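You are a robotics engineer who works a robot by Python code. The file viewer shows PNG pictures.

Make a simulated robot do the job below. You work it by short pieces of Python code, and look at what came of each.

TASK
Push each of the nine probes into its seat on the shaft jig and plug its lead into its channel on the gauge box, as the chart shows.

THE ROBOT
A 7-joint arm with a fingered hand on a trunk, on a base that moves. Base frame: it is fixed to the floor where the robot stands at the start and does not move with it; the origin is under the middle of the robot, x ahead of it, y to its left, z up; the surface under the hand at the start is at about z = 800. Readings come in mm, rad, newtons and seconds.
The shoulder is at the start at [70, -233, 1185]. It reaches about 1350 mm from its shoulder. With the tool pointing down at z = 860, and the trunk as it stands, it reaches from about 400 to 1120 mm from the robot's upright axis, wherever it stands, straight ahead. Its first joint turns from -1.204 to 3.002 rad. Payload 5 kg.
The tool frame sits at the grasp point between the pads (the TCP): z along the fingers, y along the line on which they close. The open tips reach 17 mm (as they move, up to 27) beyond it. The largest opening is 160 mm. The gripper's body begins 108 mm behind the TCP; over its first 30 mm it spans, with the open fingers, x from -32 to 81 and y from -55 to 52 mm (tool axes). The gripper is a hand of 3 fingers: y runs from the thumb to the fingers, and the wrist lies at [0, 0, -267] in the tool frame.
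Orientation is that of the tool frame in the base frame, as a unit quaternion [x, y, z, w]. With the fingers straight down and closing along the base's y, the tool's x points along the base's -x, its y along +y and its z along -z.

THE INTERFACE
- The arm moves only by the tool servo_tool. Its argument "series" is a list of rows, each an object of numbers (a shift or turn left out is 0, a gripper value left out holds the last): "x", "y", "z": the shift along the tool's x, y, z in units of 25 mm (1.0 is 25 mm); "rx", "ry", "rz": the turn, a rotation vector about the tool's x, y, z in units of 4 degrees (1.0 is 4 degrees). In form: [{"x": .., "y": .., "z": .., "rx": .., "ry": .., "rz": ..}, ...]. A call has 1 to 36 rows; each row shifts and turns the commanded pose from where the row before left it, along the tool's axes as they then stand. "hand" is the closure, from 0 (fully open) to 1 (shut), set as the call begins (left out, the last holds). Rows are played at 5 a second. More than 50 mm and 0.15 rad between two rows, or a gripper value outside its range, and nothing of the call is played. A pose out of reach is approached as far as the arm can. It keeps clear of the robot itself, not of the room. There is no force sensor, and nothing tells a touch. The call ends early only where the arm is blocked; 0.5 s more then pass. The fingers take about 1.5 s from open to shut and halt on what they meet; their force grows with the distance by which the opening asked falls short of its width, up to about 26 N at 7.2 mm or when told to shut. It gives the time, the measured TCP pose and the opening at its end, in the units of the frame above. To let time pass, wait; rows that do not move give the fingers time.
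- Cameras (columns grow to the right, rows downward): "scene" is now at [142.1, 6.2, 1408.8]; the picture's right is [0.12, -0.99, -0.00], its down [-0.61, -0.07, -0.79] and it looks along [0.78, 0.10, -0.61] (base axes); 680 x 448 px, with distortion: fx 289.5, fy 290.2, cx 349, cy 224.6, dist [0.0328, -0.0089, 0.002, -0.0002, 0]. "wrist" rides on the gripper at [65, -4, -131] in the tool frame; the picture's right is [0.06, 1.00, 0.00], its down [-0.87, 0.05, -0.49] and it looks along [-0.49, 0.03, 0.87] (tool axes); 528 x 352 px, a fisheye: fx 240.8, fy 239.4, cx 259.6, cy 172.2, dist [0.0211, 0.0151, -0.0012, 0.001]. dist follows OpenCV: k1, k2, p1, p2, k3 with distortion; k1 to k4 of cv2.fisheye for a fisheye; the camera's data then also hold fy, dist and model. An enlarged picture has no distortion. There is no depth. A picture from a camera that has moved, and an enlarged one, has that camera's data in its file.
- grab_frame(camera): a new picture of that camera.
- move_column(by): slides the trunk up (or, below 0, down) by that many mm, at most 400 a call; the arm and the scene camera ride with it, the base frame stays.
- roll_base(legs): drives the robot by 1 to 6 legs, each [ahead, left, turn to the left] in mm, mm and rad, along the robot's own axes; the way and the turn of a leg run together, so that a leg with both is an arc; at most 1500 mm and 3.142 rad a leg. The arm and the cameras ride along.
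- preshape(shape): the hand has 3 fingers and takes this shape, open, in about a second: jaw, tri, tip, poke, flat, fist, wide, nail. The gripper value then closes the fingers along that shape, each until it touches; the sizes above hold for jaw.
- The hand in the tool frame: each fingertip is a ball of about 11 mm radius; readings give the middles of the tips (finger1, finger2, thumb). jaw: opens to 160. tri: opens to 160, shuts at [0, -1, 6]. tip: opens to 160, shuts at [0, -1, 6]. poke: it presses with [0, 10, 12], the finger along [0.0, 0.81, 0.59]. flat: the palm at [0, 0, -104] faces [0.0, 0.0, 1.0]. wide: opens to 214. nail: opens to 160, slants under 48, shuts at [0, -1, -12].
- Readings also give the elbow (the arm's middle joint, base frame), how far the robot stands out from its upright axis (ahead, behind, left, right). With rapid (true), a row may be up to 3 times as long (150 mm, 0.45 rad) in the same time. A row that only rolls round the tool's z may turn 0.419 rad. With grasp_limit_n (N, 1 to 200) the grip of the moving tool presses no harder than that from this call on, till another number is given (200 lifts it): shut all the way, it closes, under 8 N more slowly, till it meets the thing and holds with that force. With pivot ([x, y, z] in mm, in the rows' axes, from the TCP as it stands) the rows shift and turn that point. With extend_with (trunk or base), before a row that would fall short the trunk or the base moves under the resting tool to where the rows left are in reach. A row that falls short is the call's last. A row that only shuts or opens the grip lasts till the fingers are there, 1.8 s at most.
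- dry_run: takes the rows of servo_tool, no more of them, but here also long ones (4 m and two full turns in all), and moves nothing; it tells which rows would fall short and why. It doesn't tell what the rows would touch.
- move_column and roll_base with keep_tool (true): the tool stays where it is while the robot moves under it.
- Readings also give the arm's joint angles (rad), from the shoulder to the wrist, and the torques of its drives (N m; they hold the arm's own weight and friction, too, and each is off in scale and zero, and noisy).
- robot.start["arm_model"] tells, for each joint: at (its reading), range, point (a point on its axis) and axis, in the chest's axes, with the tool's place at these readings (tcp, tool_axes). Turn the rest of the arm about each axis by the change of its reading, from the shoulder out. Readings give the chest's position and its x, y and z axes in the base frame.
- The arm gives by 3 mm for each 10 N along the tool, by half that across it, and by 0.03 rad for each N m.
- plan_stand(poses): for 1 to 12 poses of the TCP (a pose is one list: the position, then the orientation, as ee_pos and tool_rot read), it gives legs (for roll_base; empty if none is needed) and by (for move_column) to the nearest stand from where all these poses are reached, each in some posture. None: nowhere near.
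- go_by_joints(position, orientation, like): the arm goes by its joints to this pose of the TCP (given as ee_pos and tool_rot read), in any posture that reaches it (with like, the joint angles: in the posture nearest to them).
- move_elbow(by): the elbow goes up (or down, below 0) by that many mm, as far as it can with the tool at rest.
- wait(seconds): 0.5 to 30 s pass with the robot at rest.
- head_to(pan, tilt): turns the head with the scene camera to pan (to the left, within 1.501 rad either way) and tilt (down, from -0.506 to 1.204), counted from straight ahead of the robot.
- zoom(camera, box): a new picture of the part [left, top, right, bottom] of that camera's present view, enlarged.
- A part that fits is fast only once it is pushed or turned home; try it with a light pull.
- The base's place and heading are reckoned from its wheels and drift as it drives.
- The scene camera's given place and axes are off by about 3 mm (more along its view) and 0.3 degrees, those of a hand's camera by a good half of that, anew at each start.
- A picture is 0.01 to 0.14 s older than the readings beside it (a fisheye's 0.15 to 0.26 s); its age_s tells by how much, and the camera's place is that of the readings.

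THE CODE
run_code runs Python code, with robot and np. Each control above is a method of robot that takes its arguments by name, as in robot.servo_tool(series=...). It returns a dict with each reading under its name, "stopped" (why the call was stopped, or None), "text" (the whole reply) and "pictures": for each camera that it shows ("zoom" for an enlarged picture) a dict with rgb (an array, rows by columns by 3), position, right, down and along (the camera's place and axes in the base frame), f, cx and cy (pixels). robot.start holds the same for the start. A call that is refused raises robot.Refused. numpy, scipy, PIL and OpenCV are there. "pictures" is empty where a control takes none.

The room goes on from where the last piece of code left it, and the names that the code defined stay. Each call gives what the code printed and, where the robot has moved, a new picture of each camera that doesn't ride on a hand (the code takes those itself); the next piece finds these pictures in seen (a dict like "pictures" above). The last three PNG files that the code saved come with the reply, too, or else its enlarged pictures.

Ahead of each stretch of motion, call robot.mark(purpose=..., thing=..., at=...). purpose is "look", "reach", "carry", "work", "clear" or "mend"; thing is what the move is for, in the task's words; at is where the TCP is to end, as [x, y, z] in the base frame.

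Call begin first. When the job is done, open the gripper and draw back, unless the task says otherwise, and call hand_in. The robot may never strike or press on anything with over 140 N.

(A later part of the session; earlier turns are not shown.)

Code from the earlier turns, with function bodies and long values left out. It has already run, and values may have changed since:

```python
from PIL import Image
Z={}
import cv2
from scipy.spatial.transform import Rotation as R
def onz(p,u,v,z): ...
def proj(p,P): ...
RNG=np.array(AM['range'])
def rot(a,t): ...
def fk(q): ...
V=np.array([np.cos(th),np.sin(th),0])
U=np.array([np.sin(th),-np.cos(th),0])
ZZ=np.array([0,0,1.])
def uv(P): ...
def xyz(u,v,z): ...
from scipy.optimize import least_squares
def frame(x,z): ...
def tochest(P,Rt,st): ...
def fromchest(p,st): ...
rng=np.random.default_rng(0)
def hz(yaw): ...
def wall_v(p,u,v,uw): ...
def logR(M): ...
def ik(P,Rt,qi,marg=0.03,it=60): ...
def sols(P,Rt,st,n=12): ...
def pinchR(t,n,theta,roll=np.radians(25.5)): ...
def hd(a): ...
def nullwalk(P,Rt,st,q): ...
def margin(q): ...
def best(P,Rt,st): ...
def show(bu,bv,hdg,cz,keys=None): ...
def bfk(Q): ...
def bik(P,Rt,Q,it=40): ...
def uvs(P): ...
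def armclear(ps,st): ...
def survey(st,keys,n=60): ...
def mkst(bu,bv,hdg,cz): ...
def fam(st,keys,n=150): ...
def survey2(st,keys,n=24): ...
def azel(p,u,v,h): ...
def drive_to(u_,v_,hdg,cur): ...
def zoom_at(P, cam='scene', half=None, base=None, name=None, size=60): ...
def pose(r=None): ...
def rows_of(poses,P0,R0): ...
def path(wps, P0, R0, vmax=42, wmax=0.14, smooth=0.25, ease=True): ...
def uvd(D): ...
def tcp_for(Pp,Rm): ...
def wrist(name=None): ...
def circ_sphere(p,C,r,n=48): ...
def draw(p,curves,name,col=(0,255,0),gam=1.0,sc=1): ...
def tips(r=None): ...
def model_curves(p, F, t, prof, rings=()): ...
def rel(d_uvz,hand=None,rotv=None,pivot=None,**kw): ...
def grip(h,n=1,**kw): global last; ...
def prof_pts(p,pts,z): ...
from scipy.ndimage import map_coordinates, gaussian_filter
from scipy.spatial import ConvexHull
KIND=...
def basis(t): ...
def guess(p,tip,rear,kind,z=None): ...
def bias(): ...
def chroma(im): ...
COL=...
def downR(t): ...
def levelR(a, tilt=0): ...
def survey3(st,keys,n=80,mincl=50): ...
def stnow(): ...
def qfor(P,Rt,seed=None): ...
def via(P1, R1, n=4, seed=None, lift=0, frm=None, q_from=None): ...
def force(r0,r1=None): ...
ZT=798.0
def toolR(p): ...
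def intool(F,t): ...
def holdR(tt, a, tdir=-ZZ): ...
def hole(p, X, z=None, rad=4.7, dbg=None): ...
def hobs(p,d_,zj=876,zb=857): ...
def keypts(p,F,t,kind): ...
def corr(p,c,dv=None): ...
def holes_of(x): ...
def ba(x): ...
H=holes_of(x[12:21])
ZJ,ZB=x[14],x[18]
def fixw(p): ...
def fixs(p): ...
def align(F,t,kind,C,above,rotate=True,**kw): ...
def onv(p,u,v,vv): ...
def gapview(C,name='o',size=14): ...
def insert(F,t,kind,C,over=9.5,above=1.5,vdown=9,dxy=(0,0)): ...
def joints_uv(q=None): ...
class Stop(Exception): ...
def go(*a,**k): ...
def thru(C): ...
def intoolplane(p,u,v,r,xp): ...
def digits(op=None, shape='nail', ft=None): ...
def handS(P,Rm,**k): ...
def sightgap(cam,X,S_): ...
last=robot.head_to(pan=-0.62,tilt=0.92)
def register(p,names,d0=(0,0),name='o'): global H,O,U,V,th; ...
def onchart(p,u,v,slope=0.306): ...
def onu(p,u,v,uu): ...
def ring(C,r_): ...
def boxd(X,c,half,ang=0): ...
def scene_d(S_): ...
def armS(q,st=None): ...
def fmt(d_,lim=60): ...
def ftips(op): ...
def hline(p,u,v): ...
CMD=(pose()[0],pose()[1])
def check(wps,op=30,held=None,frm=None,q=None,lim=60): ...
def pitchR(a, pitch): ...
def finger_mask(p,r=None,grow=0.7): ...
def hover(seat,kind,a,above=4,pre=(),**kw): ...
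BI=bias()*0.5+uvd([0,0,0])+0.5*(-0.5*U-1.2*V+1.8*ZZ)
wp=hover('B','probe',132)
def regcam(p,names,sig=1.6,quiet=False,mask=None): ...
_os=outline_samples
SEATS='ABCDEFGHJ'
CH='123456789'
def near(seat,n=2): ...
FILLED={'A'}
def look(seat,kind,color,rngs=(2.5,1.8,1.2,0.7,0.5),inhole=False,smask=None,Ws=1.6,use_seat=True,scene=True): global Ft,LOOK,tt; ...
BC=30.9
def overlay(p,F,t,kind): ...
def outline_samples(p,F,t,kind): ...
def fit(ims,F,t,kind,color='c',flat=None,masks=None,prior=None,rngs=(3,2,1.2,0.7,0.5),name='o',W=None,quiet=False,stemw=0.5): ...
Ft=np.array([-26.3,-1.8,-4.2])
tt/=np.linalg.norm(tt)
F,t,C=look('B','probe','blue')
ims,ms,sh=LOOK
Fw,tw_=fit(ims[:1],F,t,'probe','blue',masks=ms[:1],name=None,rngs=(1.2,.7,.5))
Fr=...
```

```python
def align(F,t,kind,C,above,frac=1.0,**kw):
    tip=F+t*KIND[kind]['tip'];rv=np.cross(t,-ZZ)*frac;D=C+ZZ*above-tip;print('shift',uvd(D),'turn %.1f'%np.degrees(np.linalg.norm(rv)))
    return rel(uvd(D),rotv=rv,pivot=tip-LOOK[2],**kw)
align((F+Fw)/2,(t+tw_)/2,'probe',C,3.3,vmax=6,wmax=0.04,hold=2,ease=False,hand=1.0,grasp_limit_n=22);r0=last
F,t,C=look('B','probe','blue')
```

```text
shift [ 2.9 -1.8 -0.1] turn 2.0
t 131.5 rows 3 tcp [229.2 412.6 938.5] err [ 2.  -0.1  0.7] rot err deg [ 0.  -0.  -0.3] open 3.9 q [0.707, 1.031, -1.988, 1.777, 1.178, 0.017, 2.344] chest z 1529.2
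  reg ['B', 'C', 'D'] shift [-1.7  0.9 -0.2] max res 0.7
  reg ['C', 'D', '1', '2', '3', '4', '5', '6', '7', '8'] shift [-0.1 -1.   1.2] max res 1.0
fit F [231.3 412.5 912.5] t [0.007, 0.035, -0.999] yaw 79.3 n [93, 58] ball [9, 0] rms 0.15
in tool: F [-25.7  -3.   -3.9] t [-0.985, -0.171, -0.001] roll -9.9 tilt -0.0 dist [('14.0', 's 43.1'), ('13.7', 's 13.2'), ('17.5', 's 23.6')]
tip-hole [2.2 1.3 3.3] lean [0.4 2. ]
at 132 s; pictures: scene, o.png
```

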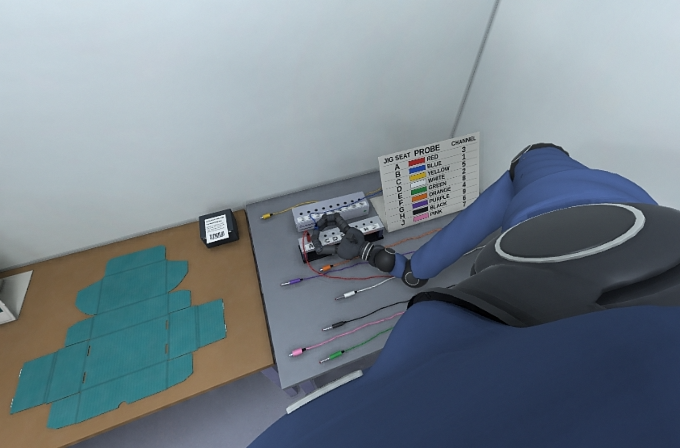

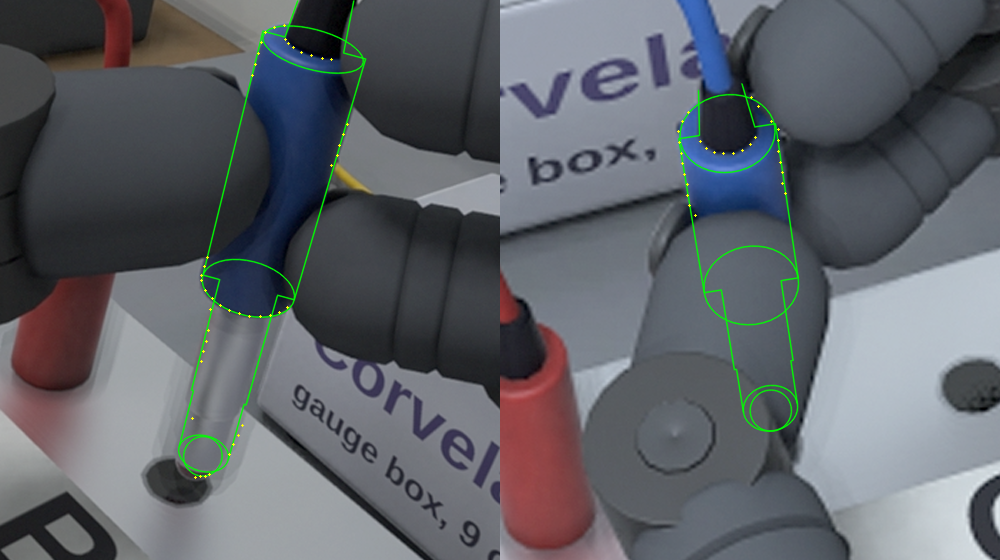

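```python
robot.mark(purpose='carry',thing='blue probe to seat B',at=[float(x) for x in pose()[0]])
align(F,t,'probe',C,3.5,hold=2)
F,t,C=look('B','probe','blue')
```

```text
shift [-2.2 -1.3  0.2] turn 2.0
t 132.5 rows 4 tcp [226.7 413.7 937.9] err [ 1.3  0.2 -0.1] rot err deg [-0.  -0.3 -0.4] open 3.8 q [0.714, 1.038, -1.986, 1.791, 1.154, 0.0, 2.361] chest z 1529.2
  reg ['B', 'C', 'D'] shift [-1.4  1.1 -1.1] max res 0.7
  reg ['C', 'D', '1', '2', '3', '4', '5', '6', '7', '8'] shift [-0.2 -0.8  1. ] max res 1.0
fit F [229.2 413.4 911.9] t [0.002, -0.001, -1.0] yaw -31.6 n [126, 54] ball [13, 0] rms 0.14
in tool: F [-24.8  -2.4  -3.6] t [-0.985, -0.174, -0.005] roll -10.0 tilt -0.3 dist [('13.8', 's 42.1'), ('13.4', 's 12.2'), ('18.2', 's 22.6')]
tip-hole [-0.   1.   2.8] lean [ 0.1 -0.1]
at 133 s; pictures: scene, o.png
```

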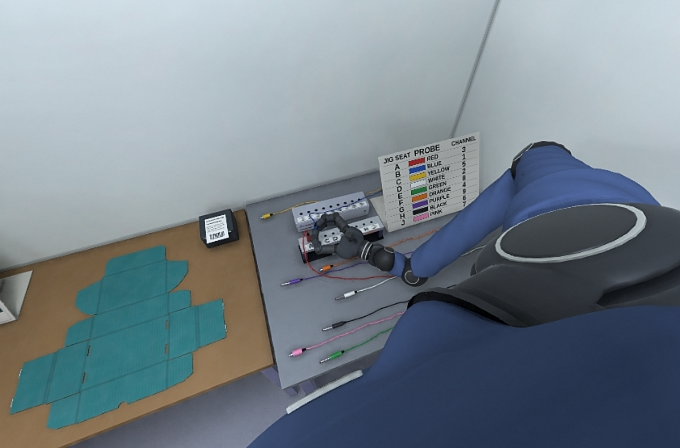

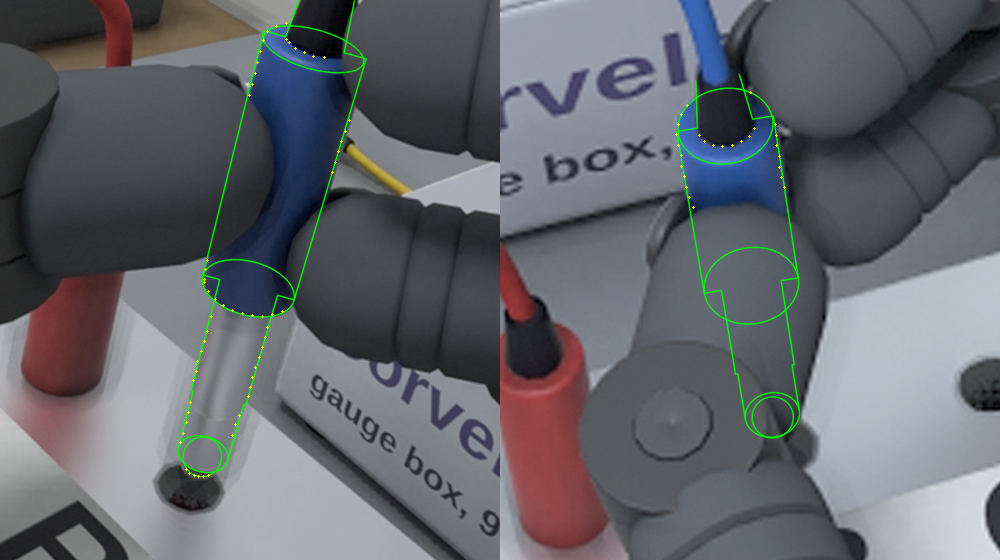

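```python
robot.mark(purpose='work',thing='push blue probe into seat B',at=[float(x) for x in pose()[0]-ZZ*36])
r0=last
P0,R0=CMD
go([(P0-V*0.9-ZZ*1.0,R0),(P0-V*0.9-ZZ*10,R0)],vmax=5,hold=1)
print(force(r0))
g=gapview(H['B'],size=25)
```

```text
t 133.6 rows 5 tcp [226.  412.6 929.1] err [0.6 0.  1.1] rot err deg [-0.1 -0.3 -0.3] open 3.8 q [0.702, 1.028, -1.983, 1.77, 1.161, 0.009, 2.368] chest z 1529.2
[ 0.5 -1.9 -0.2]
at 134 s; pictures: scene, o.png
```

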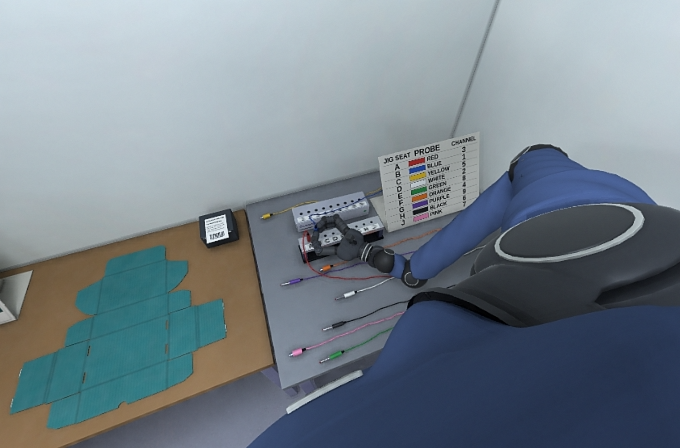

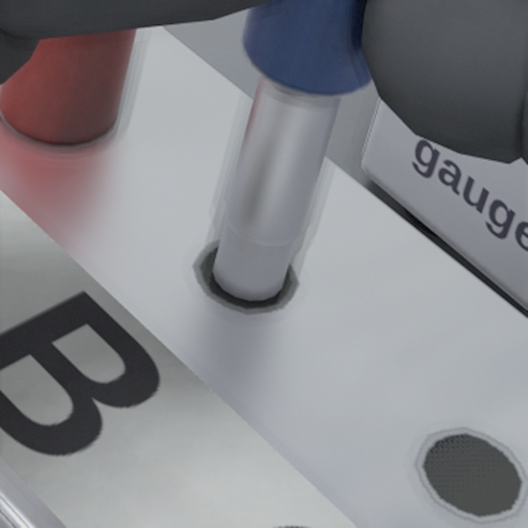

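```python
P0,R0=CMD
check([(P0-ZZ*27,R0)],op=4)
go([(P0-ZZ*28,R0)],vmax=7,hold=1)
print(force(r0))
go([(P0-ZZ*34,R0)],vmax=3,hold=1)
print(force(r0))
g=gapview(H['B'],size=20)
```

```text
rows 3 hand {'table': 53, 'jig': 3} arm {'table': 52, 'jig': 110} joint margin 0.29 q end [0.67, 0.99, -1.98, 1.69, 1.18, 0.03, 2.41] elbow [ 700.  139. 1257.]
t 135.1 rows 7 tcp [225.8 413.8 902.6] err [0.5 1.3 2.6] rot err deg [-0.  -0.3 -0.2] open 3.7 q [0.681, 0.991, -1.986, 1.705, 1.183, 0.017, 2.395] chest z 1528.9
[ 0.2 -1.8  8.3]
t 136.2 rows 5 tcp [225.3 413.7 900.1] err [-0.1  1.2  6.1] rot err deg [ 0.  -0.4 -0.4] open 3.5 q [0.675, 0.986, -1.981, 1.695, 1.183, 0.019, 2.4] chest z 1528.6
[ 1.6 -4.5 21. ]
at 136 s; pictures: scene, o.png
```

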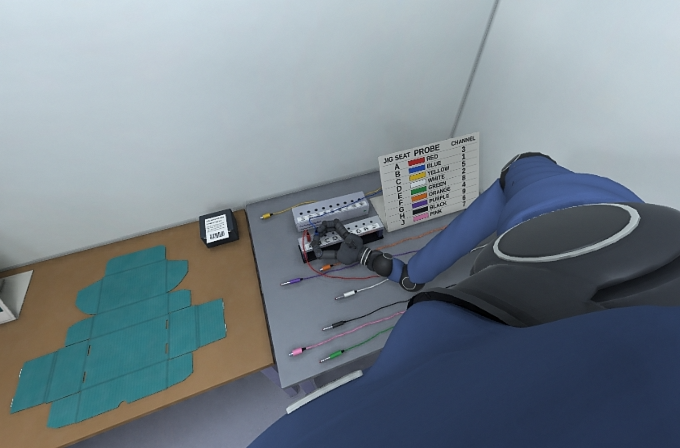

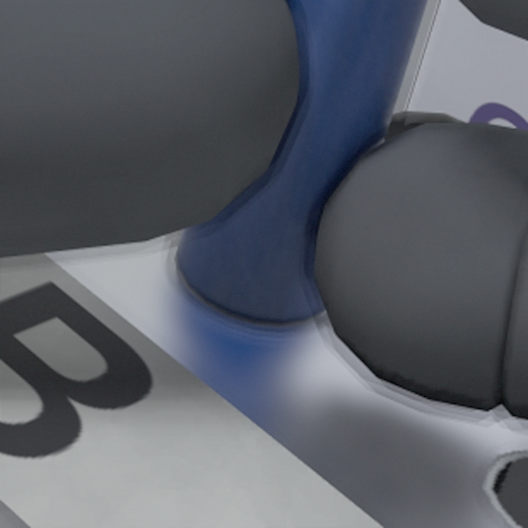

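```python
Wn=wrist()
g=fixw(zoom_at(H['B']+ZZ*2,'wrist',base=Wn,size=14))
wide=fixw(zoom_at(H['B']+ZZ*12,'wrist',base=Wn,size=70));wide=regcam(wide,['C','D'],mask=finger_mask(wide,grow=4))
g['position']=g['position']+wide.get('shift',0)
draw(g,[proj(g,ring(H['B'],6.3))],'o',gam=0.6,sc=1)
g2=fixw(zoom_at(H['A']+ZZ*2,'wrist',base=Wn,size=14));g2['position']=g2['position']+wide.get('shift',0)
draw(g2,[proj(g2,ring(H['A'],6.3))],'o2',gam=0.6,sc=1)
```

```text
reg ['C', 'D'] shift [-1.1  1.  -2.1] max res 0.8
at 136 s; pictures: o.png, o2.png
```

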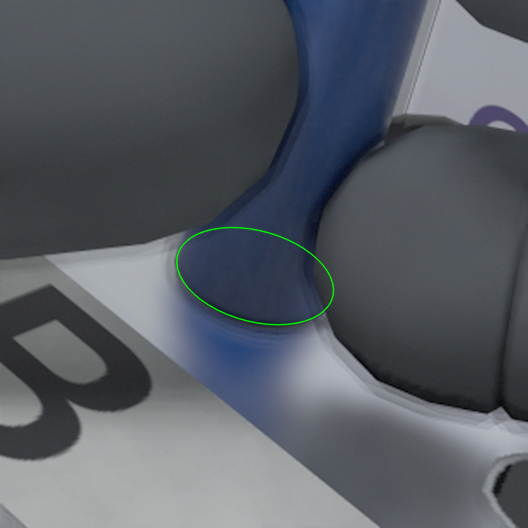

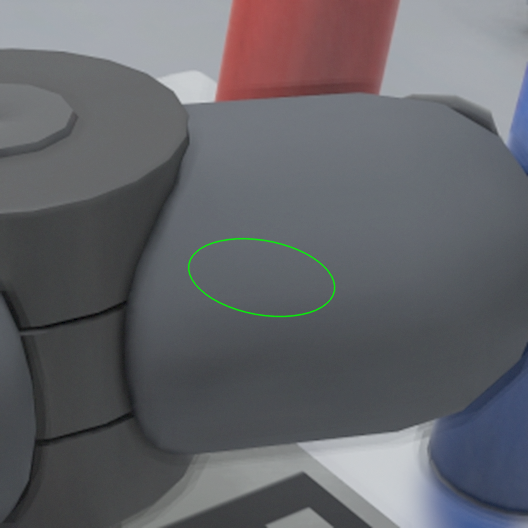

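```python
P0,R0=CMD
go([(P0+ZZ*7,R0)],vmax=7,hold=1);print(force(r0))
go([(P0+ZZ*9.5,R0)],vmax=3,hold=1,grasp_limit_n=6);print(force(r0))
g=fixw(zoom_at(H['B']+ZZ*2,'wrist',size=14));draw(g,[],'o',gam=0.6,sc=1)
```

```text
t 137.1 rows 4 tcp [227.5 413.4 900.3] err [ 2.1  0.9 -0.7] rot err deg [-0.2 -0.3 -0.2] open 2.7 q [0.689, 0.99, -2.002, 1.705, 1.189, 0.012, 2.395] chest z 1529.1
[ 1.4 -1.6  0.9]
t 138.4 rows 4 tcp [227.8 413.1 901.8] err [ 2.4  0.5 -1.7] rot err deg [-0.1 -0.3 -0.3] open 4.0 q [0.688, 0.991, -1.998, 1.709, 1.189, 0.014, 2.391] chest z 1529.3
[ 1.7 -1.6 -6.8]
at 138 s; pictures: scene, o.png
```

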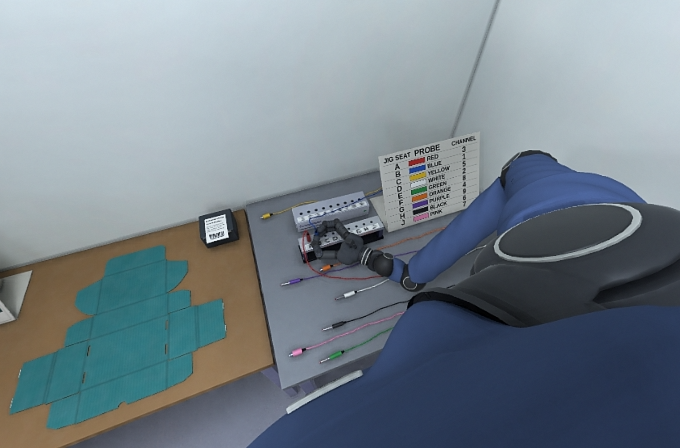

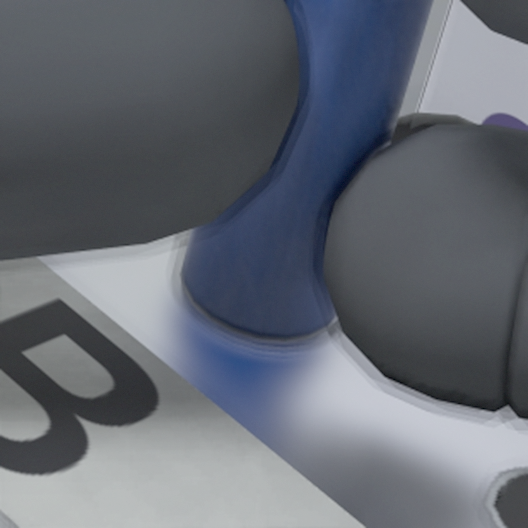

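```python
P0,R0=CMD
robot.mark(purpose='clear',thing='blue probe',at=[float(x) for x in P0-hd(132)*42+ZZ*95])
grip(0.80,grasp_limit_n=24)
go([(P0-hd(132)*42+ZZ*6,R0),(P0-hd(132)*48+ZZ*95,R0)],hold=1)
FILLED.add('B')
Wn=wrist('w')
p=fixs(zoom_at(xyz(430,520,860),'scene',size=330,name='s'))
```

```text
t 139.7 open 30.8 [[15.0, 27.6, -11.2], [-14.9, 25.6, -12.1], [0.1, -28.5, -13.1]] tcp [224.7 414.6 903.6] tq [23.01, 19.9, 9.23, 8.48, 2.96, 0.89, 0.54] None
t 141.2 rows 6 tcp [257.2 377.3 999.5] err [-0.3  0.4  1. ] rot err deg [ 0.2 -0.1  0.1] open 30.9 q [0.74, 1.168, -2.018, 1.962, 1.147, 0.023, 2.304] chest z 1529.8
at 141 s; pictures: scene, w.png, s.png
```

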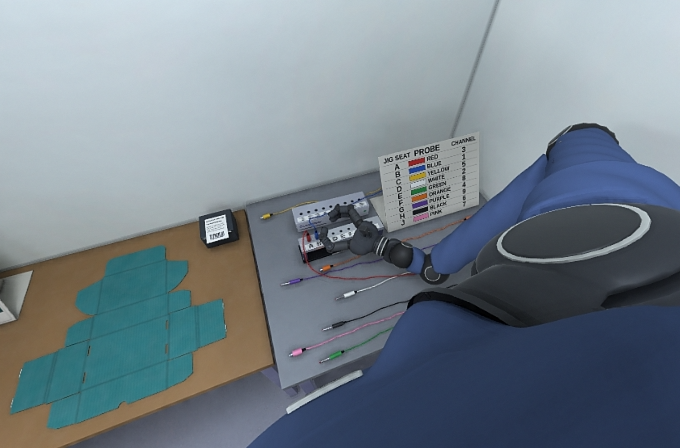

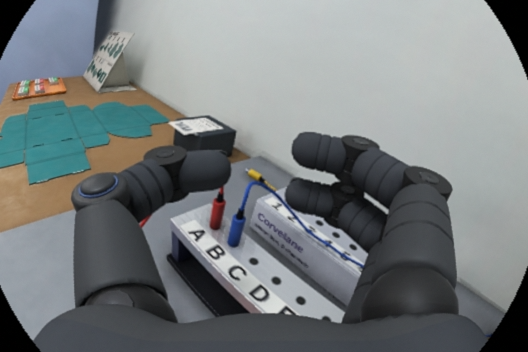

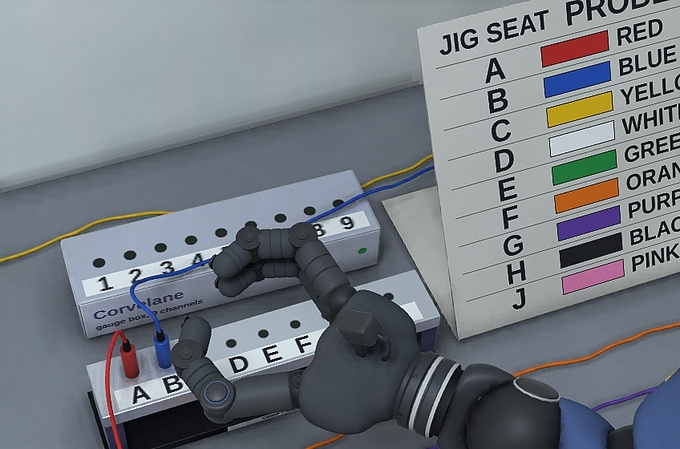

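```python
print('shoulder',uv(fromchest(fk(np.array(last['joint angles']))[2][1],stnow())), RNG)
def swivels(P,Rt,st=None,n=300):
    st=st or stnow();p,Rc=tochest(np.array(P,float),Rt,st)
    Q=np.c_[rng.uniform(-0.5,2.5,n),rng.uniform(-0.2,2,n),rng.uniform(-2.56,0,n),rng.uniform(.3,2,n),rng.uniform(-1.4,1.4,n),rng.uniform(-1.5,1.5,n),rng.uniform(-2.8,2.8,n)]
    Q,e,ps=bik(np.array([p]*n),np.array([Rc]*n),Q,50)
    out=[]
    for q in Q[e<1]:
        el=uv(fromchest(fk(q)[2][3],st));d=scene_d(armS(q,st));out.append((el[2],el,q,margin(q),d))
    out.sort(key=lambda x:x[0]);prev=-1e9
    for z,el,q,m,d in out:
        if z-prev>12: print(np.round(el),np.round(q,2).tolist(),'m %.2f'%m,fmt(d,150));prev=z
    return out
for u_,v_ in [(640,625),(700,640)]:
    print(u_,v_);o=swivels(xyz(u_,v_,799),downR(U))
```

```text
shoulder [ 317.7 -170.7 1531.4] [[-1.2  3. ]
 [-0.4  2.6]
 [-2.6  2.6]
 [ 0.   2.5]
 [-1.5  1.5]
 [-2.   2. ]
 [-3.   3. ]]
640 625
[ 444.  144. 1082.] [0.48, 0.33, 0.56, 1.03, 0.05, -1.61, -0.43] m 0.40 {'wall': 66, 'jig': 146, 'chart': -52}
[ 471.  151. 1096.] [0.49, 0.38, 0.63, 0.96, -0.66, -1.59, 0.2] m 0.42 {'wall': 66, 'chart': -47}
[ 488.  160. 1109.] [3.65, 2.72, -2.53, 0.91, -0.88, -1.56, 0.42] m -0.68 {'wall': 66, 'chart': -47}
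[ 533.  152. 1123.] [0.63, 0.57, -2.8, -0.6, 0.92, 1.3, -2.59] m -0.64 {'wall': 66, 'chart': -22}
[ 409.  222. 1138.] [0.67, 0.31, 0.55, 0.79, 1.17, -1.43, -1.52] m 0.29 {'wall': 66, 'chart': -20}
[ 542.  179. 1152.] [0.56, 0.55, 0.4, 0.76, -1.25, -1.36, 0.86] m 0.22 {'wall': 66, 'chart': -18}
[ 558.  184. 1166.] [0.57, 0.59, 0.29, 0.73, -1.3, -1.26, 0.96] m 0.17 {'wall': 66, 'chart': -7}
[ 583.  190. 1190.] [0.59, 0.66, 0.08, 0.7, -1.34, -1.07, 1.09] m 0.12 {'wall': 66, 'chart': 6}
[ 369.  289. 1211.] [0.89, 0.24, 1.06, 0.7, 1.35, -0.9, -1.96] m 0.11 {'wall': 36, 'chart': 31}
[ 610.  198. 1223.] [0.64, 0.75, -0.25, 0.7, -1.35, -0.8, 1.24] m 0.12 {'wall': 66, 'chart': 28}
[ 621.  203. 1239.] [0.68, 0.79, -0.4, 0.71, -1.34, -0.68, 1.31] m 0.13 {'wall': 66, 'chart': 31}
[ 629.  207. 1253.] [0.71, 0.82, -0.53, 0.72, -1.32, -0.58, 1.36] m 0.14 {'wall': 66, 'chart': 32}
[ 635.  211. 1265.] [3.88, 2.3, -3.8, 0.73, -1.3, -0.49, 1.4] m -1.23 {'wall': 66, 'chart': 32}
[ 641.  216. 1281.] [0.78, 0.87, -0.81, 0.74, -1.28, -0.39, 1.46] m 0.19 {'wall': 66, 'chart': 32}
[ 645.  221. 1293.] [0.82, 0.89, -0.93, 0.75, -1.25, -0.31, 1.5] m 0.21 {'wall': 66, 'chart': 32}
[ 650.  229. 1315.] [0.9, 0.91, -1.14, 0.78, -1.2, -0.18, 1.58] m 0.26 {'wall': 64, 'chart': 32}
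[ 652.  235. 1330.] [0.95, 0.93, -1.28, 0.8, -1.16, -0.1, 1.63] m 0.30 {'wall': 63, 'chart': 32}
[ 652.  241. 1343.] [1.0, 0.93, -1.41, 0.82, -1.13, -0.03, 1.68] m 0.34 {'wall': 64, 'chart': 32}
[ 652.  247. 1356.] [1.05, 0.94, -1.53, 0.83, -1.09, 0.03, 1.73] m 0.38 {'wall': 64, 'chart': 32}
[ 651.  254. 1371.] [1.11, 0.94, -1.68, 0.85, -1.04, 0.1, 1.79] m 0.43 {'wall': 66, 'chart': 32}
[ 648.  261. 1384.] [1.17, 0.94, -1.81, 0.87, -0.98, 0.16, 1.85] m 0.48 {'wall': 66, 'chart': 32}
[ 644.  269. 1400.] [1.23, 0.93, -1.96, 0.89, -0.92, 0.23, 1.92] m 0.55 {'wall': 66, 'chart': 32}
[ 639.  276. 1413.] [1.29, 0.92, -2.09, 0.91, -0.86, 0.28, -4.3] m -1.30 {'wall': 66, 'chart': 32}
[ 631.  285. 1430.] [1.35, 0.9, -2.25, 0.94, -0.77, 0.34, -4.22] m -1.21 {'wall': 66, 'chart': 32}
[ 620.  296. 1446.] [1.41, 0.87, -2.42, 0.96, -0.66, 0.4, -4.12] m -1.11 {'wall': 66, 'chart': 31}
[ 609.  305. 1459.] [1.46, 0.84, -2.55, 0.98, -0.57, 0.44, 2.25] m 0.02 {'wall': 66, 'chart': 30}
[ 459.  371. 1472.] [1.52, 0.49, 2.78, 1.0, 0.45, 0.48, 3.15] m -0.21 {'wall': 66, 'chart': 25}
[ 571.  330. 1484.] [1.54, 0.75, -2.87, 1.02, -0.28, 0.51, -3.77] m -0.77 {'wall': 66, 'chart': 27}
700 640
[ 482.  171. 1115.] [0.54, 0.42, 0.59, 0.88, -0.07, -1.55, -0.38] m 0.46 {'wall': 51, 'chart': -40}
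[ 508.  172. 1127.] [0.54, 0.47, 0.6, 0.82, -0.52, -1.52, 0.04] m 0.49 {'wall': 51, 'chart': -41}
[ 454.  213. 1143.] [0.64, 0.39, 0.56, 0.76, 0.75, -1.47, -1.15] m 0.53 {'wall': 51, 'chart': -30}
[ 448.  229. 1157.] [0.69, 0.38, 0.59, 0.7, 0.89, -1.42, -1.3] m 0.58 {'wall': 51, 'chart': -18}
[ 571.  178. 1169.] [0.72, 0.65, -2.91, -0.42, 0.89, 1.18, -2.66] m -0.45 {'wall': 51, 'chart': -6}
[ 441.  254. 1183.] [0.77, 0.38, 0.68, 0.62, 1.05, -1.3, -1.51] m 0.41 {'wall': 51, 'chart': 0}
[ 577.  200. 1197.] [0.63, 0.64, 0.29, 0.58, -1.11, -1.23, 0.71] m 0.36 {'wall': 51, 'chart': -4}
[ 586.  205. 1210.] [0.65, 0.67, 0.19, 0.55, -1.15, -1.15, 0.78] m 0.31 {'wall': 51, 'chart': 4}
[ 437.  285. 1223.] [0.87, 0.37, 0.9, 0.52, 1.19, -1.06, -1.73] m 0.28 {'wall': 36, 'chart': 26}
[ 600.  218. 1238.] [0.7, 0.73, -0.07, 0.5, -1.22, -0.94, 0.93] m 0.25 {'wall': 51, 'chart': 21}
[ 608.  228. 1259.] [0.76, 0.77, -0.3, 0.47, -1.24, -0.76, 1.03] m 0.22 {'wall': 51, 'chart': 37}
[ 611.  234. 1272.] [0.79, 0.79, -0.47, 0.46, -1.25, -0.63, 1.1] m 0.22 {'wall': 51, 'chart': 43}
[ 613.  240. 1285.] [0.83, 0.81, -0.65, 0.46, -1.25, -0.49, 1.17] m 0.22 {'wall': 51, 'chart': 46}
[ 616.  246. 1297.] [0.88, 0.83, -0.84, 0.47, -1.24, -0.35, 1.25] m 0.23 {'wall': 51, 'chart': 47}
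[ 618.  250. 1310.] [0.92, 0.85, -1.03, 0.5, -1.22, -0.21, 1.33] m 0.25 {'wall': 51, 'chart': 47}
[ 621.  255. 1323.] [0.97, 0.86, -1.23, 0.53, -1.18, -0.07, 1.42] m 0.28 {'wall': 50, 'chart': 47}
[ 624.  260. 1337.] [1.02, 0.87, -1.43, 0.56, -1.13, 0.05, 1.51] m 0.33 {'wall': 49, 'chart': 47}
[ 626.  264. 1350.] [1.07, 0.88, -1.59, 0.6, -1.08, 0.15, 1.59] m 0.38 {'wall': 49, 'chart': 47}
[ 627.  268. 1362.] [1.12, 0.89, -1.74, 0.63, -1.03, 0.23, 1.67] m 0.44 {'wall': 51, 'chart': 47}
[ 627.  274. 1379.] [1.19, 0.89, -1.93, 0.68, -0.94, 0.33, 1.78] m 0.52 {'wall': 51, 'chart': 47}
[ 469.  353. 1391.] [1.33, 0.48, 2.44, 0.71, 0.87, 0.39, 3.54] m -0.54 {'wall': 51, 'chart': 42}
[ 622.  286. 1406.] [1.29, 0.87, -2.23, 0.75, -0.78, 0.45, -4.32] m -1.32 {'wall': 51, 'chart': 46}
[ 617.  292. 1418.] [1.34, 0.86, -2.37, 0.78, -0.69, 0.5, -4.23] m -1.22 {'wall': 51, 'chart': 45}
[ 610.  300. 1431.] [1.38, 0.84, -2.51, 0.81, -0.58, 0.54, 2.16] m 0.06 {'wall': 51, 'chart': 43}
[ 598.  310. 1444.] [1.43, 0.81, -2.69, 0.84, -0.43, 0.59, -3.97] m -0.97 {'wall': 51, 'chart': 40}
[ 578.  323. 1456.] [1.47, 0.76, -2.9, 0.87, -0.22, 0.62, -3.78] m -0.78 {'wall': 51, 'chart': 36}
at 141 s; pictures: none, as the robot has not moved
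```

```python
P1=xyz(545,640,935);R1=downR(U)
P0,R0=CMD
wps=[(xyz(300,440,1030),pitchR(150,62)),(xyz(370,540,1010),pitchR(170,28)),(xyz(460,625,965),pitchR(180,3)),(P1,R1)]
check(wps,op=25,lim=120)
go(wps,dry=True)
```

```text
rows 16 hand {'wall': 22, 'box': 99, 'jig': 105, 'chart': 31} arm {'wall': 51, 'side': 95} joint margin 0.33 q end [1.54, 0.96, -2.12, 1.19, -1.03, 0.19, 2.12] elbow [ 653.  280. 1503.]
dry 17 every row is in reach
fingertips at the last pose, as now bent (base frame): [[1213.0, -22.0, 947.0], [1218.0, -52.0, 948.0], [1162.0, -47.0, 949.0]]
at 141 s; pictures: scene
```

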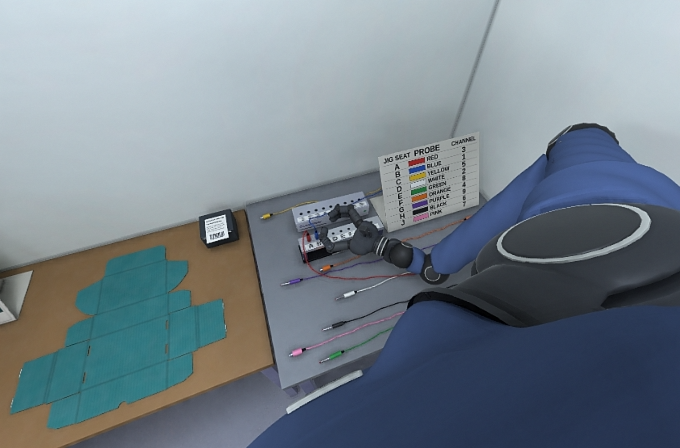

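```python
P1=xyz(520,630,940);R1=downR(U)
wps=[(xyz(300,440,1030),pitchR(150,62)),(xyz(370,540,1010),pitchR(170,28)),(xyz(450,615,968),pitchR(180,3)),(P1,R1)]
check(wps,op=25,lim=120)
robot.mark(purpose='reach',thing='yellow probe',at=[float(x) for x in xyz(650,625,799)])
go(wps,hand=0.86,hold=1,grasp_limit_n=24)
print(uv(last['elbow']))
Wn=wrist('w');p=fixw(zoom_at(xyz(640,630,800),'wrist',base=Wn,size=130,name='w2'))
```

```text
rows 16 hand {'wall': 32, 'box': 94, 'jig': 105, 'chart': 29} arm {'wall': 61, 'side': 95} joint margin 0.33 q end [1.55, 0.96, -2.1, 1.25, -1.04, 0.16, 2.17] elbow [ 655.  279. 1506.]
t 145.2 rows 18 tcp [521.5 629.6 941.5] err [ 1.5 -0.4  1.5] rot err deg [ 0.1 -0.1 -0.1] open 22.7 q [1.571, 0.976, -2.107, 1.279, -1.047, 0.14, 2.18] chest z 1529.9
[ 658.6  272.4 1508.2]
at 145 s; pictures: scene, w.png, w2.png
```

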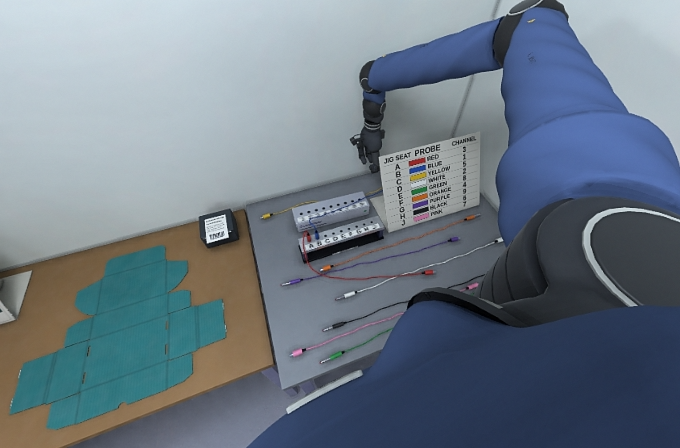

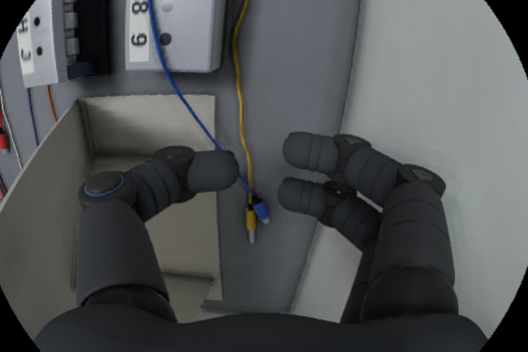

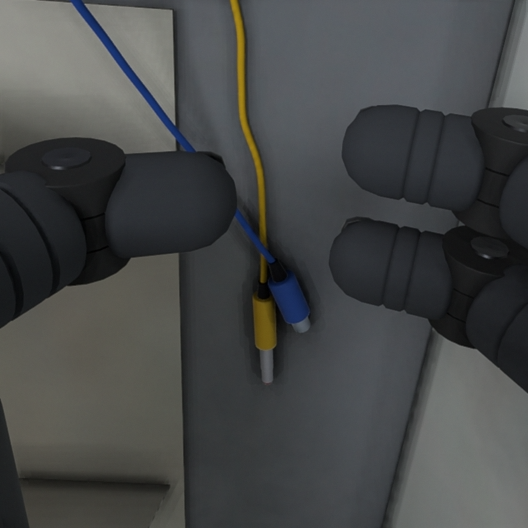

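```python
p=fixw(Z['w2']) if False else p
Fy,ty=guess(p,(267,383),(263,283),'probe');Fb,tb=guess(p,(304,331),(275,262),'plug')
print(uv(Fy),uvd(ty*100),uv(Fb),uvd(tb*100))
k1=fixw(zoom_at((Fy+Fb)/2,'wrist',base=Wn,size=50))
draw(k1,[],'w3',gam=0.6,sc=1.6)
Fy,ty=fit([k1],Fy,ty,'probe','yellow',flat=ZT+6.3,name='o')
Fb,tb=fit([k1],Fb,tb,'plug','blue',flat=ZT+8,name='o2')
for px in [(172,10),(183,520),(168,485),(20,480),(502,10),(385,525)]: print(px,uv(onz(p,*px,ZT)))
```

```text
[703.2 631.7 804.3] [99.7  7.5  0. ] [679.1 649.7 806. ] [92.6 37.7  0. ]
fit F [702.1 631.6 804.3] t [0.996, 0.085, 0.0] yaw 4.9 n [185] ball [12] rms 0.09
fit F [677.  648.6 806. ] t [0.915, 0.404, -0.0] yaw 23.8 n [146] ball [0] rms 0.13
(172, 10) [510.9 580.5 798. ]
(183, 520) [894.6 576.1 798. ]
(168, 485) [852.2 566.  798. ]
(20, 480) [853.1 457.7 798. ]
(502, 10) [501.6 729.8 798. ]
(385, 525) [891.3 733.5 798. ]
at 145 s; pictures: w3.png, o.png, o2.png
```

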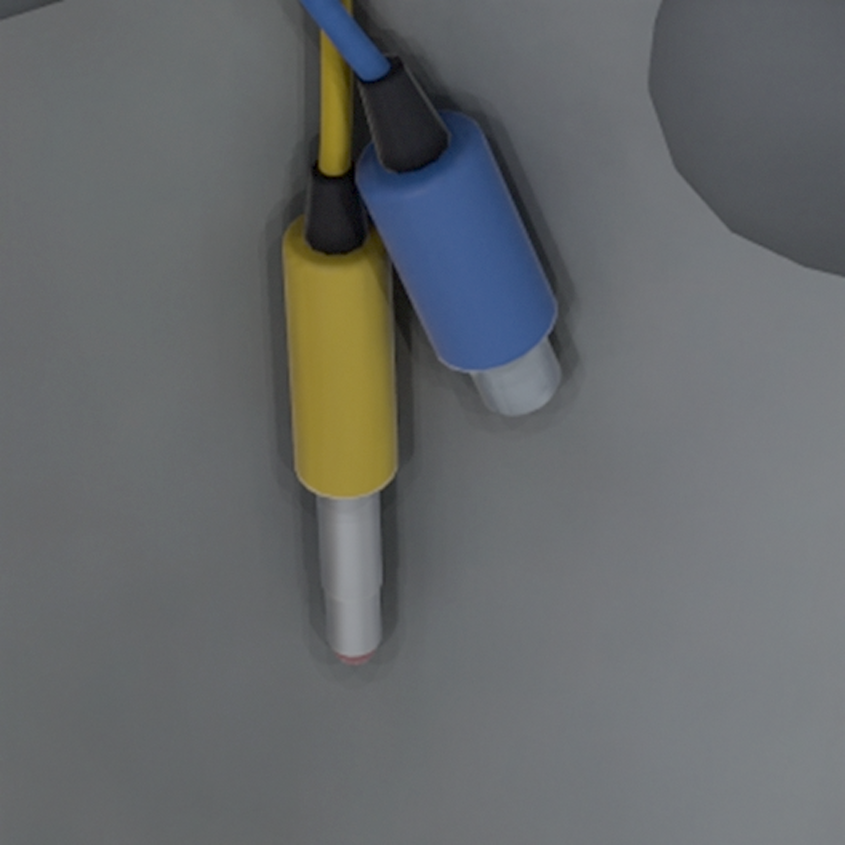

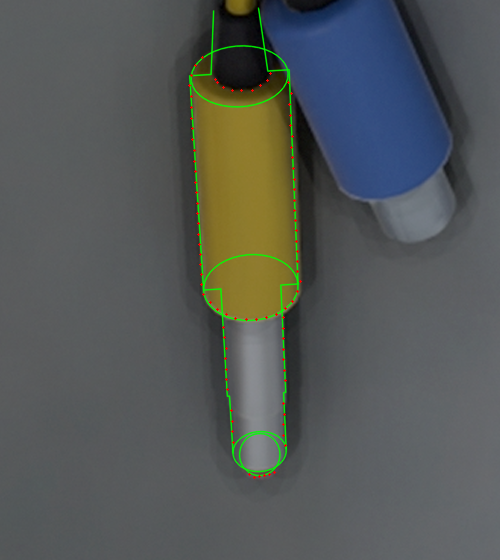

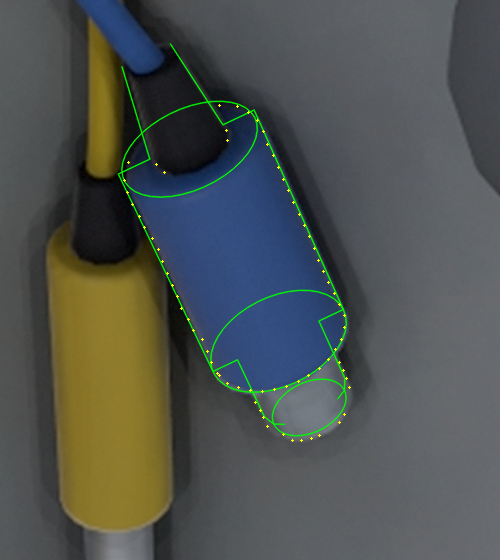

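```python
def cyl_d(S_,c,r,z0,z1):
    d=np.linalg.norm(S_[:,:2]-c[:2],axis=1)-r;dz=np.maximum(z0-S_[:,2],S_[:,2]-z1)
    return (np.where((d>0)&(dz>0),np.hypot(d,dz),np.maximum(d,dz))-S_[:,3]).min()
def plug_d(S_,c): return min(cyl_d(S_,c,8,c[2],c[2]+29),cyl_d(S_,c,3.7,c[2],c[2]+45))
ftT=[[15,18,6],[-15,11,6],[0,-18,5]]
cp=(np.array(ftT[0])+np.array(ftT[2]))/2
for thd in (55,65):
  for s_ in (24,):
    print('theta',thd)
    for a in range(0,360,15):
        Rm=pinchR(-ZZ,hd(a),np.radians(thd),roll=np.radians(22.6));c=H['5'];P=c+ZZ*s_-Rm@cp
        S_=handS(P,Rm,ft=ftT)
        row=[plug_d(S_,H['4']),plug_d(S_,H['6']),plug_d(S_,H['3']),plug_d(S_,H['7']),(S_[:,2]-S_[:,3]).min()-ZB]
        ch=[]
        for k_ in '789':
            S2=handS(H[k_]+ZZ*s_-Rm@cp,Rm,ft=ftT);ch.append(scene_d(S2)['chart'])
        print(a,'L,R,L2,R2,top',np.round(row).tolist(),'chart789',np.round(ch).tolist(),'cam',np.round(uvd(Rm[:,0]),2).tolist())
```

```text
theta 55
0 L,R,L2,R2,top [3.0, 4.0, 21.0, 31.0, 6.0] chart789 [121.0, 91.0, 62.0] cam [-0.76, -0.38, -0.53]
15 L,R,L2,R2,top [-4.0, -1.0, 9.0, 27.0, 6.0] chart789 [109.0, 79.0, 49.0] cam [-0.63, -0.57, -0.53]
30 L,R,L2,R2,top [-12.0, -4.0, -6.0, 25.0, 6.0] chart789 [96.0, 67.0, 38.0] cam [-0.46, -0.71, -0.53]
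45 L,R,L2,R2,top [-15.0, -6.0, -9.0, 23.0, 6.0] chart789 [86.0, 57.0, 30.0] cam [-0.26, -0.81, -0.53]
60 L,R,L2,R2,top [-10.0, -6.0, 5.0, 21.0, 6.0] chart789 [79.0, 52.0, 27.0] cam [-0.05, -0.85, -0.53]
75 L,R,L2,R2,top [-8.0, -8.0, 7.0, 18.0, 6.0] chart789 [77.0, 50.0, 23.0] cam [0.18, -0.83, -0.53]
90 L,R,L2,R2,top [-11.0, -6.0, 13.0, 17.0, 6.0] chart789 [75.0, 46.0, 17.0] cam [0.38, -0.76, -0.53]
105 L,R,L2,R2,top [-9.0, -0.0, 19.0, 19.0, 6.0] chart789 [59.0, 30.0, 2.0] cam [0.57, -0.63, -0.53]
120 L,R,L2,R2,top [-7.0, 6.0, 19.0, 24.0, 6.0] chart789 [29.0, 5.0, -15.0] cam [0.71, -0.46, -0.53]
135 L,R,L2,R2,top [-6.0, 12.0, 20.0, 32.0, 6.0] chart789 [3.0, -20.0, -28.0] cam [0.81, -0.26, -0.53]
150 L,R,L2,R2,top [-3.0, 14.0, 23.0, 40.0, 6.0] chart789 [4.0, -13.0, -32.0] cam [0.85, -0.05, -0.53]
165 L,R,L2,R2,top [3.0, 9.0, 28.0, 32.0, 6.0] chart789 [-15.0, -27.0, -35.0] cam [0.83, 0.18, -0.53]
180 L,R,L2,R2,top [4.0, 3.0, 31.0, 21.0, 6.0] chart789 [-29.0, -30.0, -31.0] cam [0.76, 0.38, -0.53]
195 L,R,L2,R2,top [-1.0, -4.0, 27.0, 9.0, 6.0] chart789 [-2.0, -4.0, -5.0] cam [0.63, 0.57, -0.53]
210 L,R,L2,R2,top [-4.0, -12.0, 25.0, -6.0, 6.0] chart789 [29.0, 20.0, 18.0] cam [0.46, 0.71, -0.53]
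225 L,R,L2,R2,top [-6.0, -15.0, 23.0, -9.0, 6.0] chart789 [53.0, 40.0, 37.0] cam [0.26, 0.81, -0.53]
240 L,R,L2,R2,top [-6.0, -10.0, 21.0, 5.0, 6.0] chart789 [75.0, 60.0, 53.0] cam [0.05, 0.85, -0.53]
255 L,R,L2,R2,top [-8.0, -8.0, 18.0, 7.0, 6.0] chart789 [95.0, 79.0, 67.0] cam [-0.18, 0.83, -0.53]
270 L,R,L2,R2,top [-6.0, -11.0, 17.0, 13.0, 6.0] chart789 [109.0, 93.0, 79.0] cam [-0.38, 0.76, -0.53]
285 L,R,L2,R2,top [-0.0, -9.0, 19.0, 19.0, 6.0] chart789 [122.0, 100.0, 82.0] cam [-0.57, 0.63, -0.53]
300 L,R,L2,R2,top [6.0, -7.0, 24.0, 19.0, 6.0] chart789 [125.0, 103.0, 86.0] cam [-0.71, 0.46, -0.53]
315 L,R,L2,R2,top [12.0, -6.0, 32.0, 20.0, 6.0] chart789 [129.0, 107.0, 88.0] cam [-0.81, 0.26, -0.53]
330 L,R,L2,R2,top [14.0, -3.0, 40.0, 23.0, 6.0] chart789 [133.0, 108.0, 83.0] cam [-0.85, 0.05, -0.53]
345 L,R,L2,R2,top [9.0, 3.0, 32.0, 28.0, 6.0] chart789 [129.0, 102.0, 74.0] cam [-0.83, -0.18, -0.53]
theta 65
0 L,R,L2,R2,top [3.0, 2.0, 23.0, 30.0, 8.0] chart789 [111.0, 81.0, 51.0] cam [-0.84, -0.38, -0.39]
15 L,R,L2,R2,top [-4.0, -2.0, 13.0, 26.0, 8.0] chart789 [98.0, 69.0, 39.0] cam [-0.71, -0.59, -0.39]
30 L,R,L2,R2,top [-11.0, -6.0, 0.0, 23.0, 8.0] chart789 [88.0, 59.0, 31.0] cam [-0.53, -0.75, -0.39]
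45 L,R,L2,R2,top [-14.0, -8.0, -5.0, 21.0, 8.0] chart789 [81.0, 53.0, 28.0] cam [-0.32, -0.86, -0.39]
60 L,R,L2,R2,top [-10.0, -9.0, 5.0, 18.0, 8.0] chart789 [78.0, 52.0, 27.0] cam [-0.09, -0.92, -0.39]
75 L,R,L2,R2,top [-6.0, -8.0, 9.0, 16.0, 8.0] chart789 [79.0, 52.0, 25.0] cam [0.15, -0.91, -0.39]
90 L,R,L2,R2,top [-11.0, -3.0, 11.0, 18.0, 8.0] chart789 [76.0, 46.0, 16.0] cam [0.38, -0.84, -0.39]
105 L,R,L2,R2,top [-11.0, 3.0, 16.0, 23.0, 8.0] chart789 [61.0, 34.0, 4.0] cam [0.59, -0.71, -0.39]
120 L,R,L2,R2,top [-8.0, 10.0, 18.0, 30.0, 8.0] chart789 [35.0, 9.0, -8.0] cam [0.75, -0.53, -0.39]
135 L,R,L2,R2,top [-8.0, 15.0, 19.0, 38.0, 8.0] chart789 [15.0, -15.0, -18.0] cam [0.86, -0.32, -0.39]
150 L,R,L2,R2,top [-5.0, 13.0, 22.0, 40.0, 8.0] chart789 [10.0, -5.0, -19.0] cam [0.92, -0.09, -0.39]
165 L,R,L2,R2,top [1.0, 9.0, 26.0, 33.0, 8.0] chart789 [10.0, -11.0, -26.0] cam [0.91, 0.15, -0.39]
180 L,R,L2,R2,top [2.0, 3.0, 30.0, 23.0, 8.0] chart789 [6.0, -16.0, -34.0] cam [0.84, 0.38, -0.39]
195 L,R,L2,R2,top [-2.0, -4.0, 26.0, 13.0, 8.0] chart789 [16.0, -5.0, -15.0] cam [0.71, 0.59, -0.39]
210 L,R,L2,R2,top [-6.0, -11.0, 23.0, 0.0, 8.0] chart789 [34.0, 11.0, 1.0] cam [0.53, 0.75, -0.39]
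225 L,R,L2,R2,top [-8.0, -14.0, 21.0, -5.0, 8.0] chart789 [48.0, 27.0, 16.0] cam [0.32, 0.86, -0.39]
240 L,R,L2,R2,top [-9.0, -10.0, 18.0, 5.0, 8.0] chart789 [65.0, 44.0, 30.0] cam [0.09, 0.92, -0.39]
255 L,R,L2,R2,top [-8.0, -6.0, 16.0, 9.0, 8.0] chart789 [82.0, 60.0, 44.0] cam [-0.15, 0.91, -0.39]
270 L,R,L2,R2,top [-3.0, -11.0, 18.0, 11.0, 8.0] chart789 [99.0, 76.0, 57.0] cam [-0.38, 0.84, -0.39]
285 L,R,L2,R2,top [3.0, -11.0, 23.0, 16.0, 8.0] chart789 [115.0, 90.0, 69.0] cam [-0.59, 0.71, -0.39]
300 L,R,L2,R2,top [10.0, -8.0, 30.0, 18.0, 8.0] chart789 [125.0, 103.0, 79.0] cam [-0.75, 0.53, -0.39]
315 L,R,L2,R2,top [15.0, -8.0, 38.0, 19.0, 8.0] chart789 [129.0, 107.0, 84.0] cam [-0.86, 0.32, -0.39]
330 L,R,L2,R2,top [13.0, -5.0, 40.0, 22.0, 8.0] chart789 [132.0, 104.0, 75.0] cam [-0.92, 0.09, -0.39]
345 L,R,L2,R2,top [9.0, 1.0, 33.0, 26.0, 8.0] chart789 [123.0, 93.0, 64.0] cam [-0.91, -0.15, -0.39]
at 145 s; pictures: none, as the robot has not moved
```

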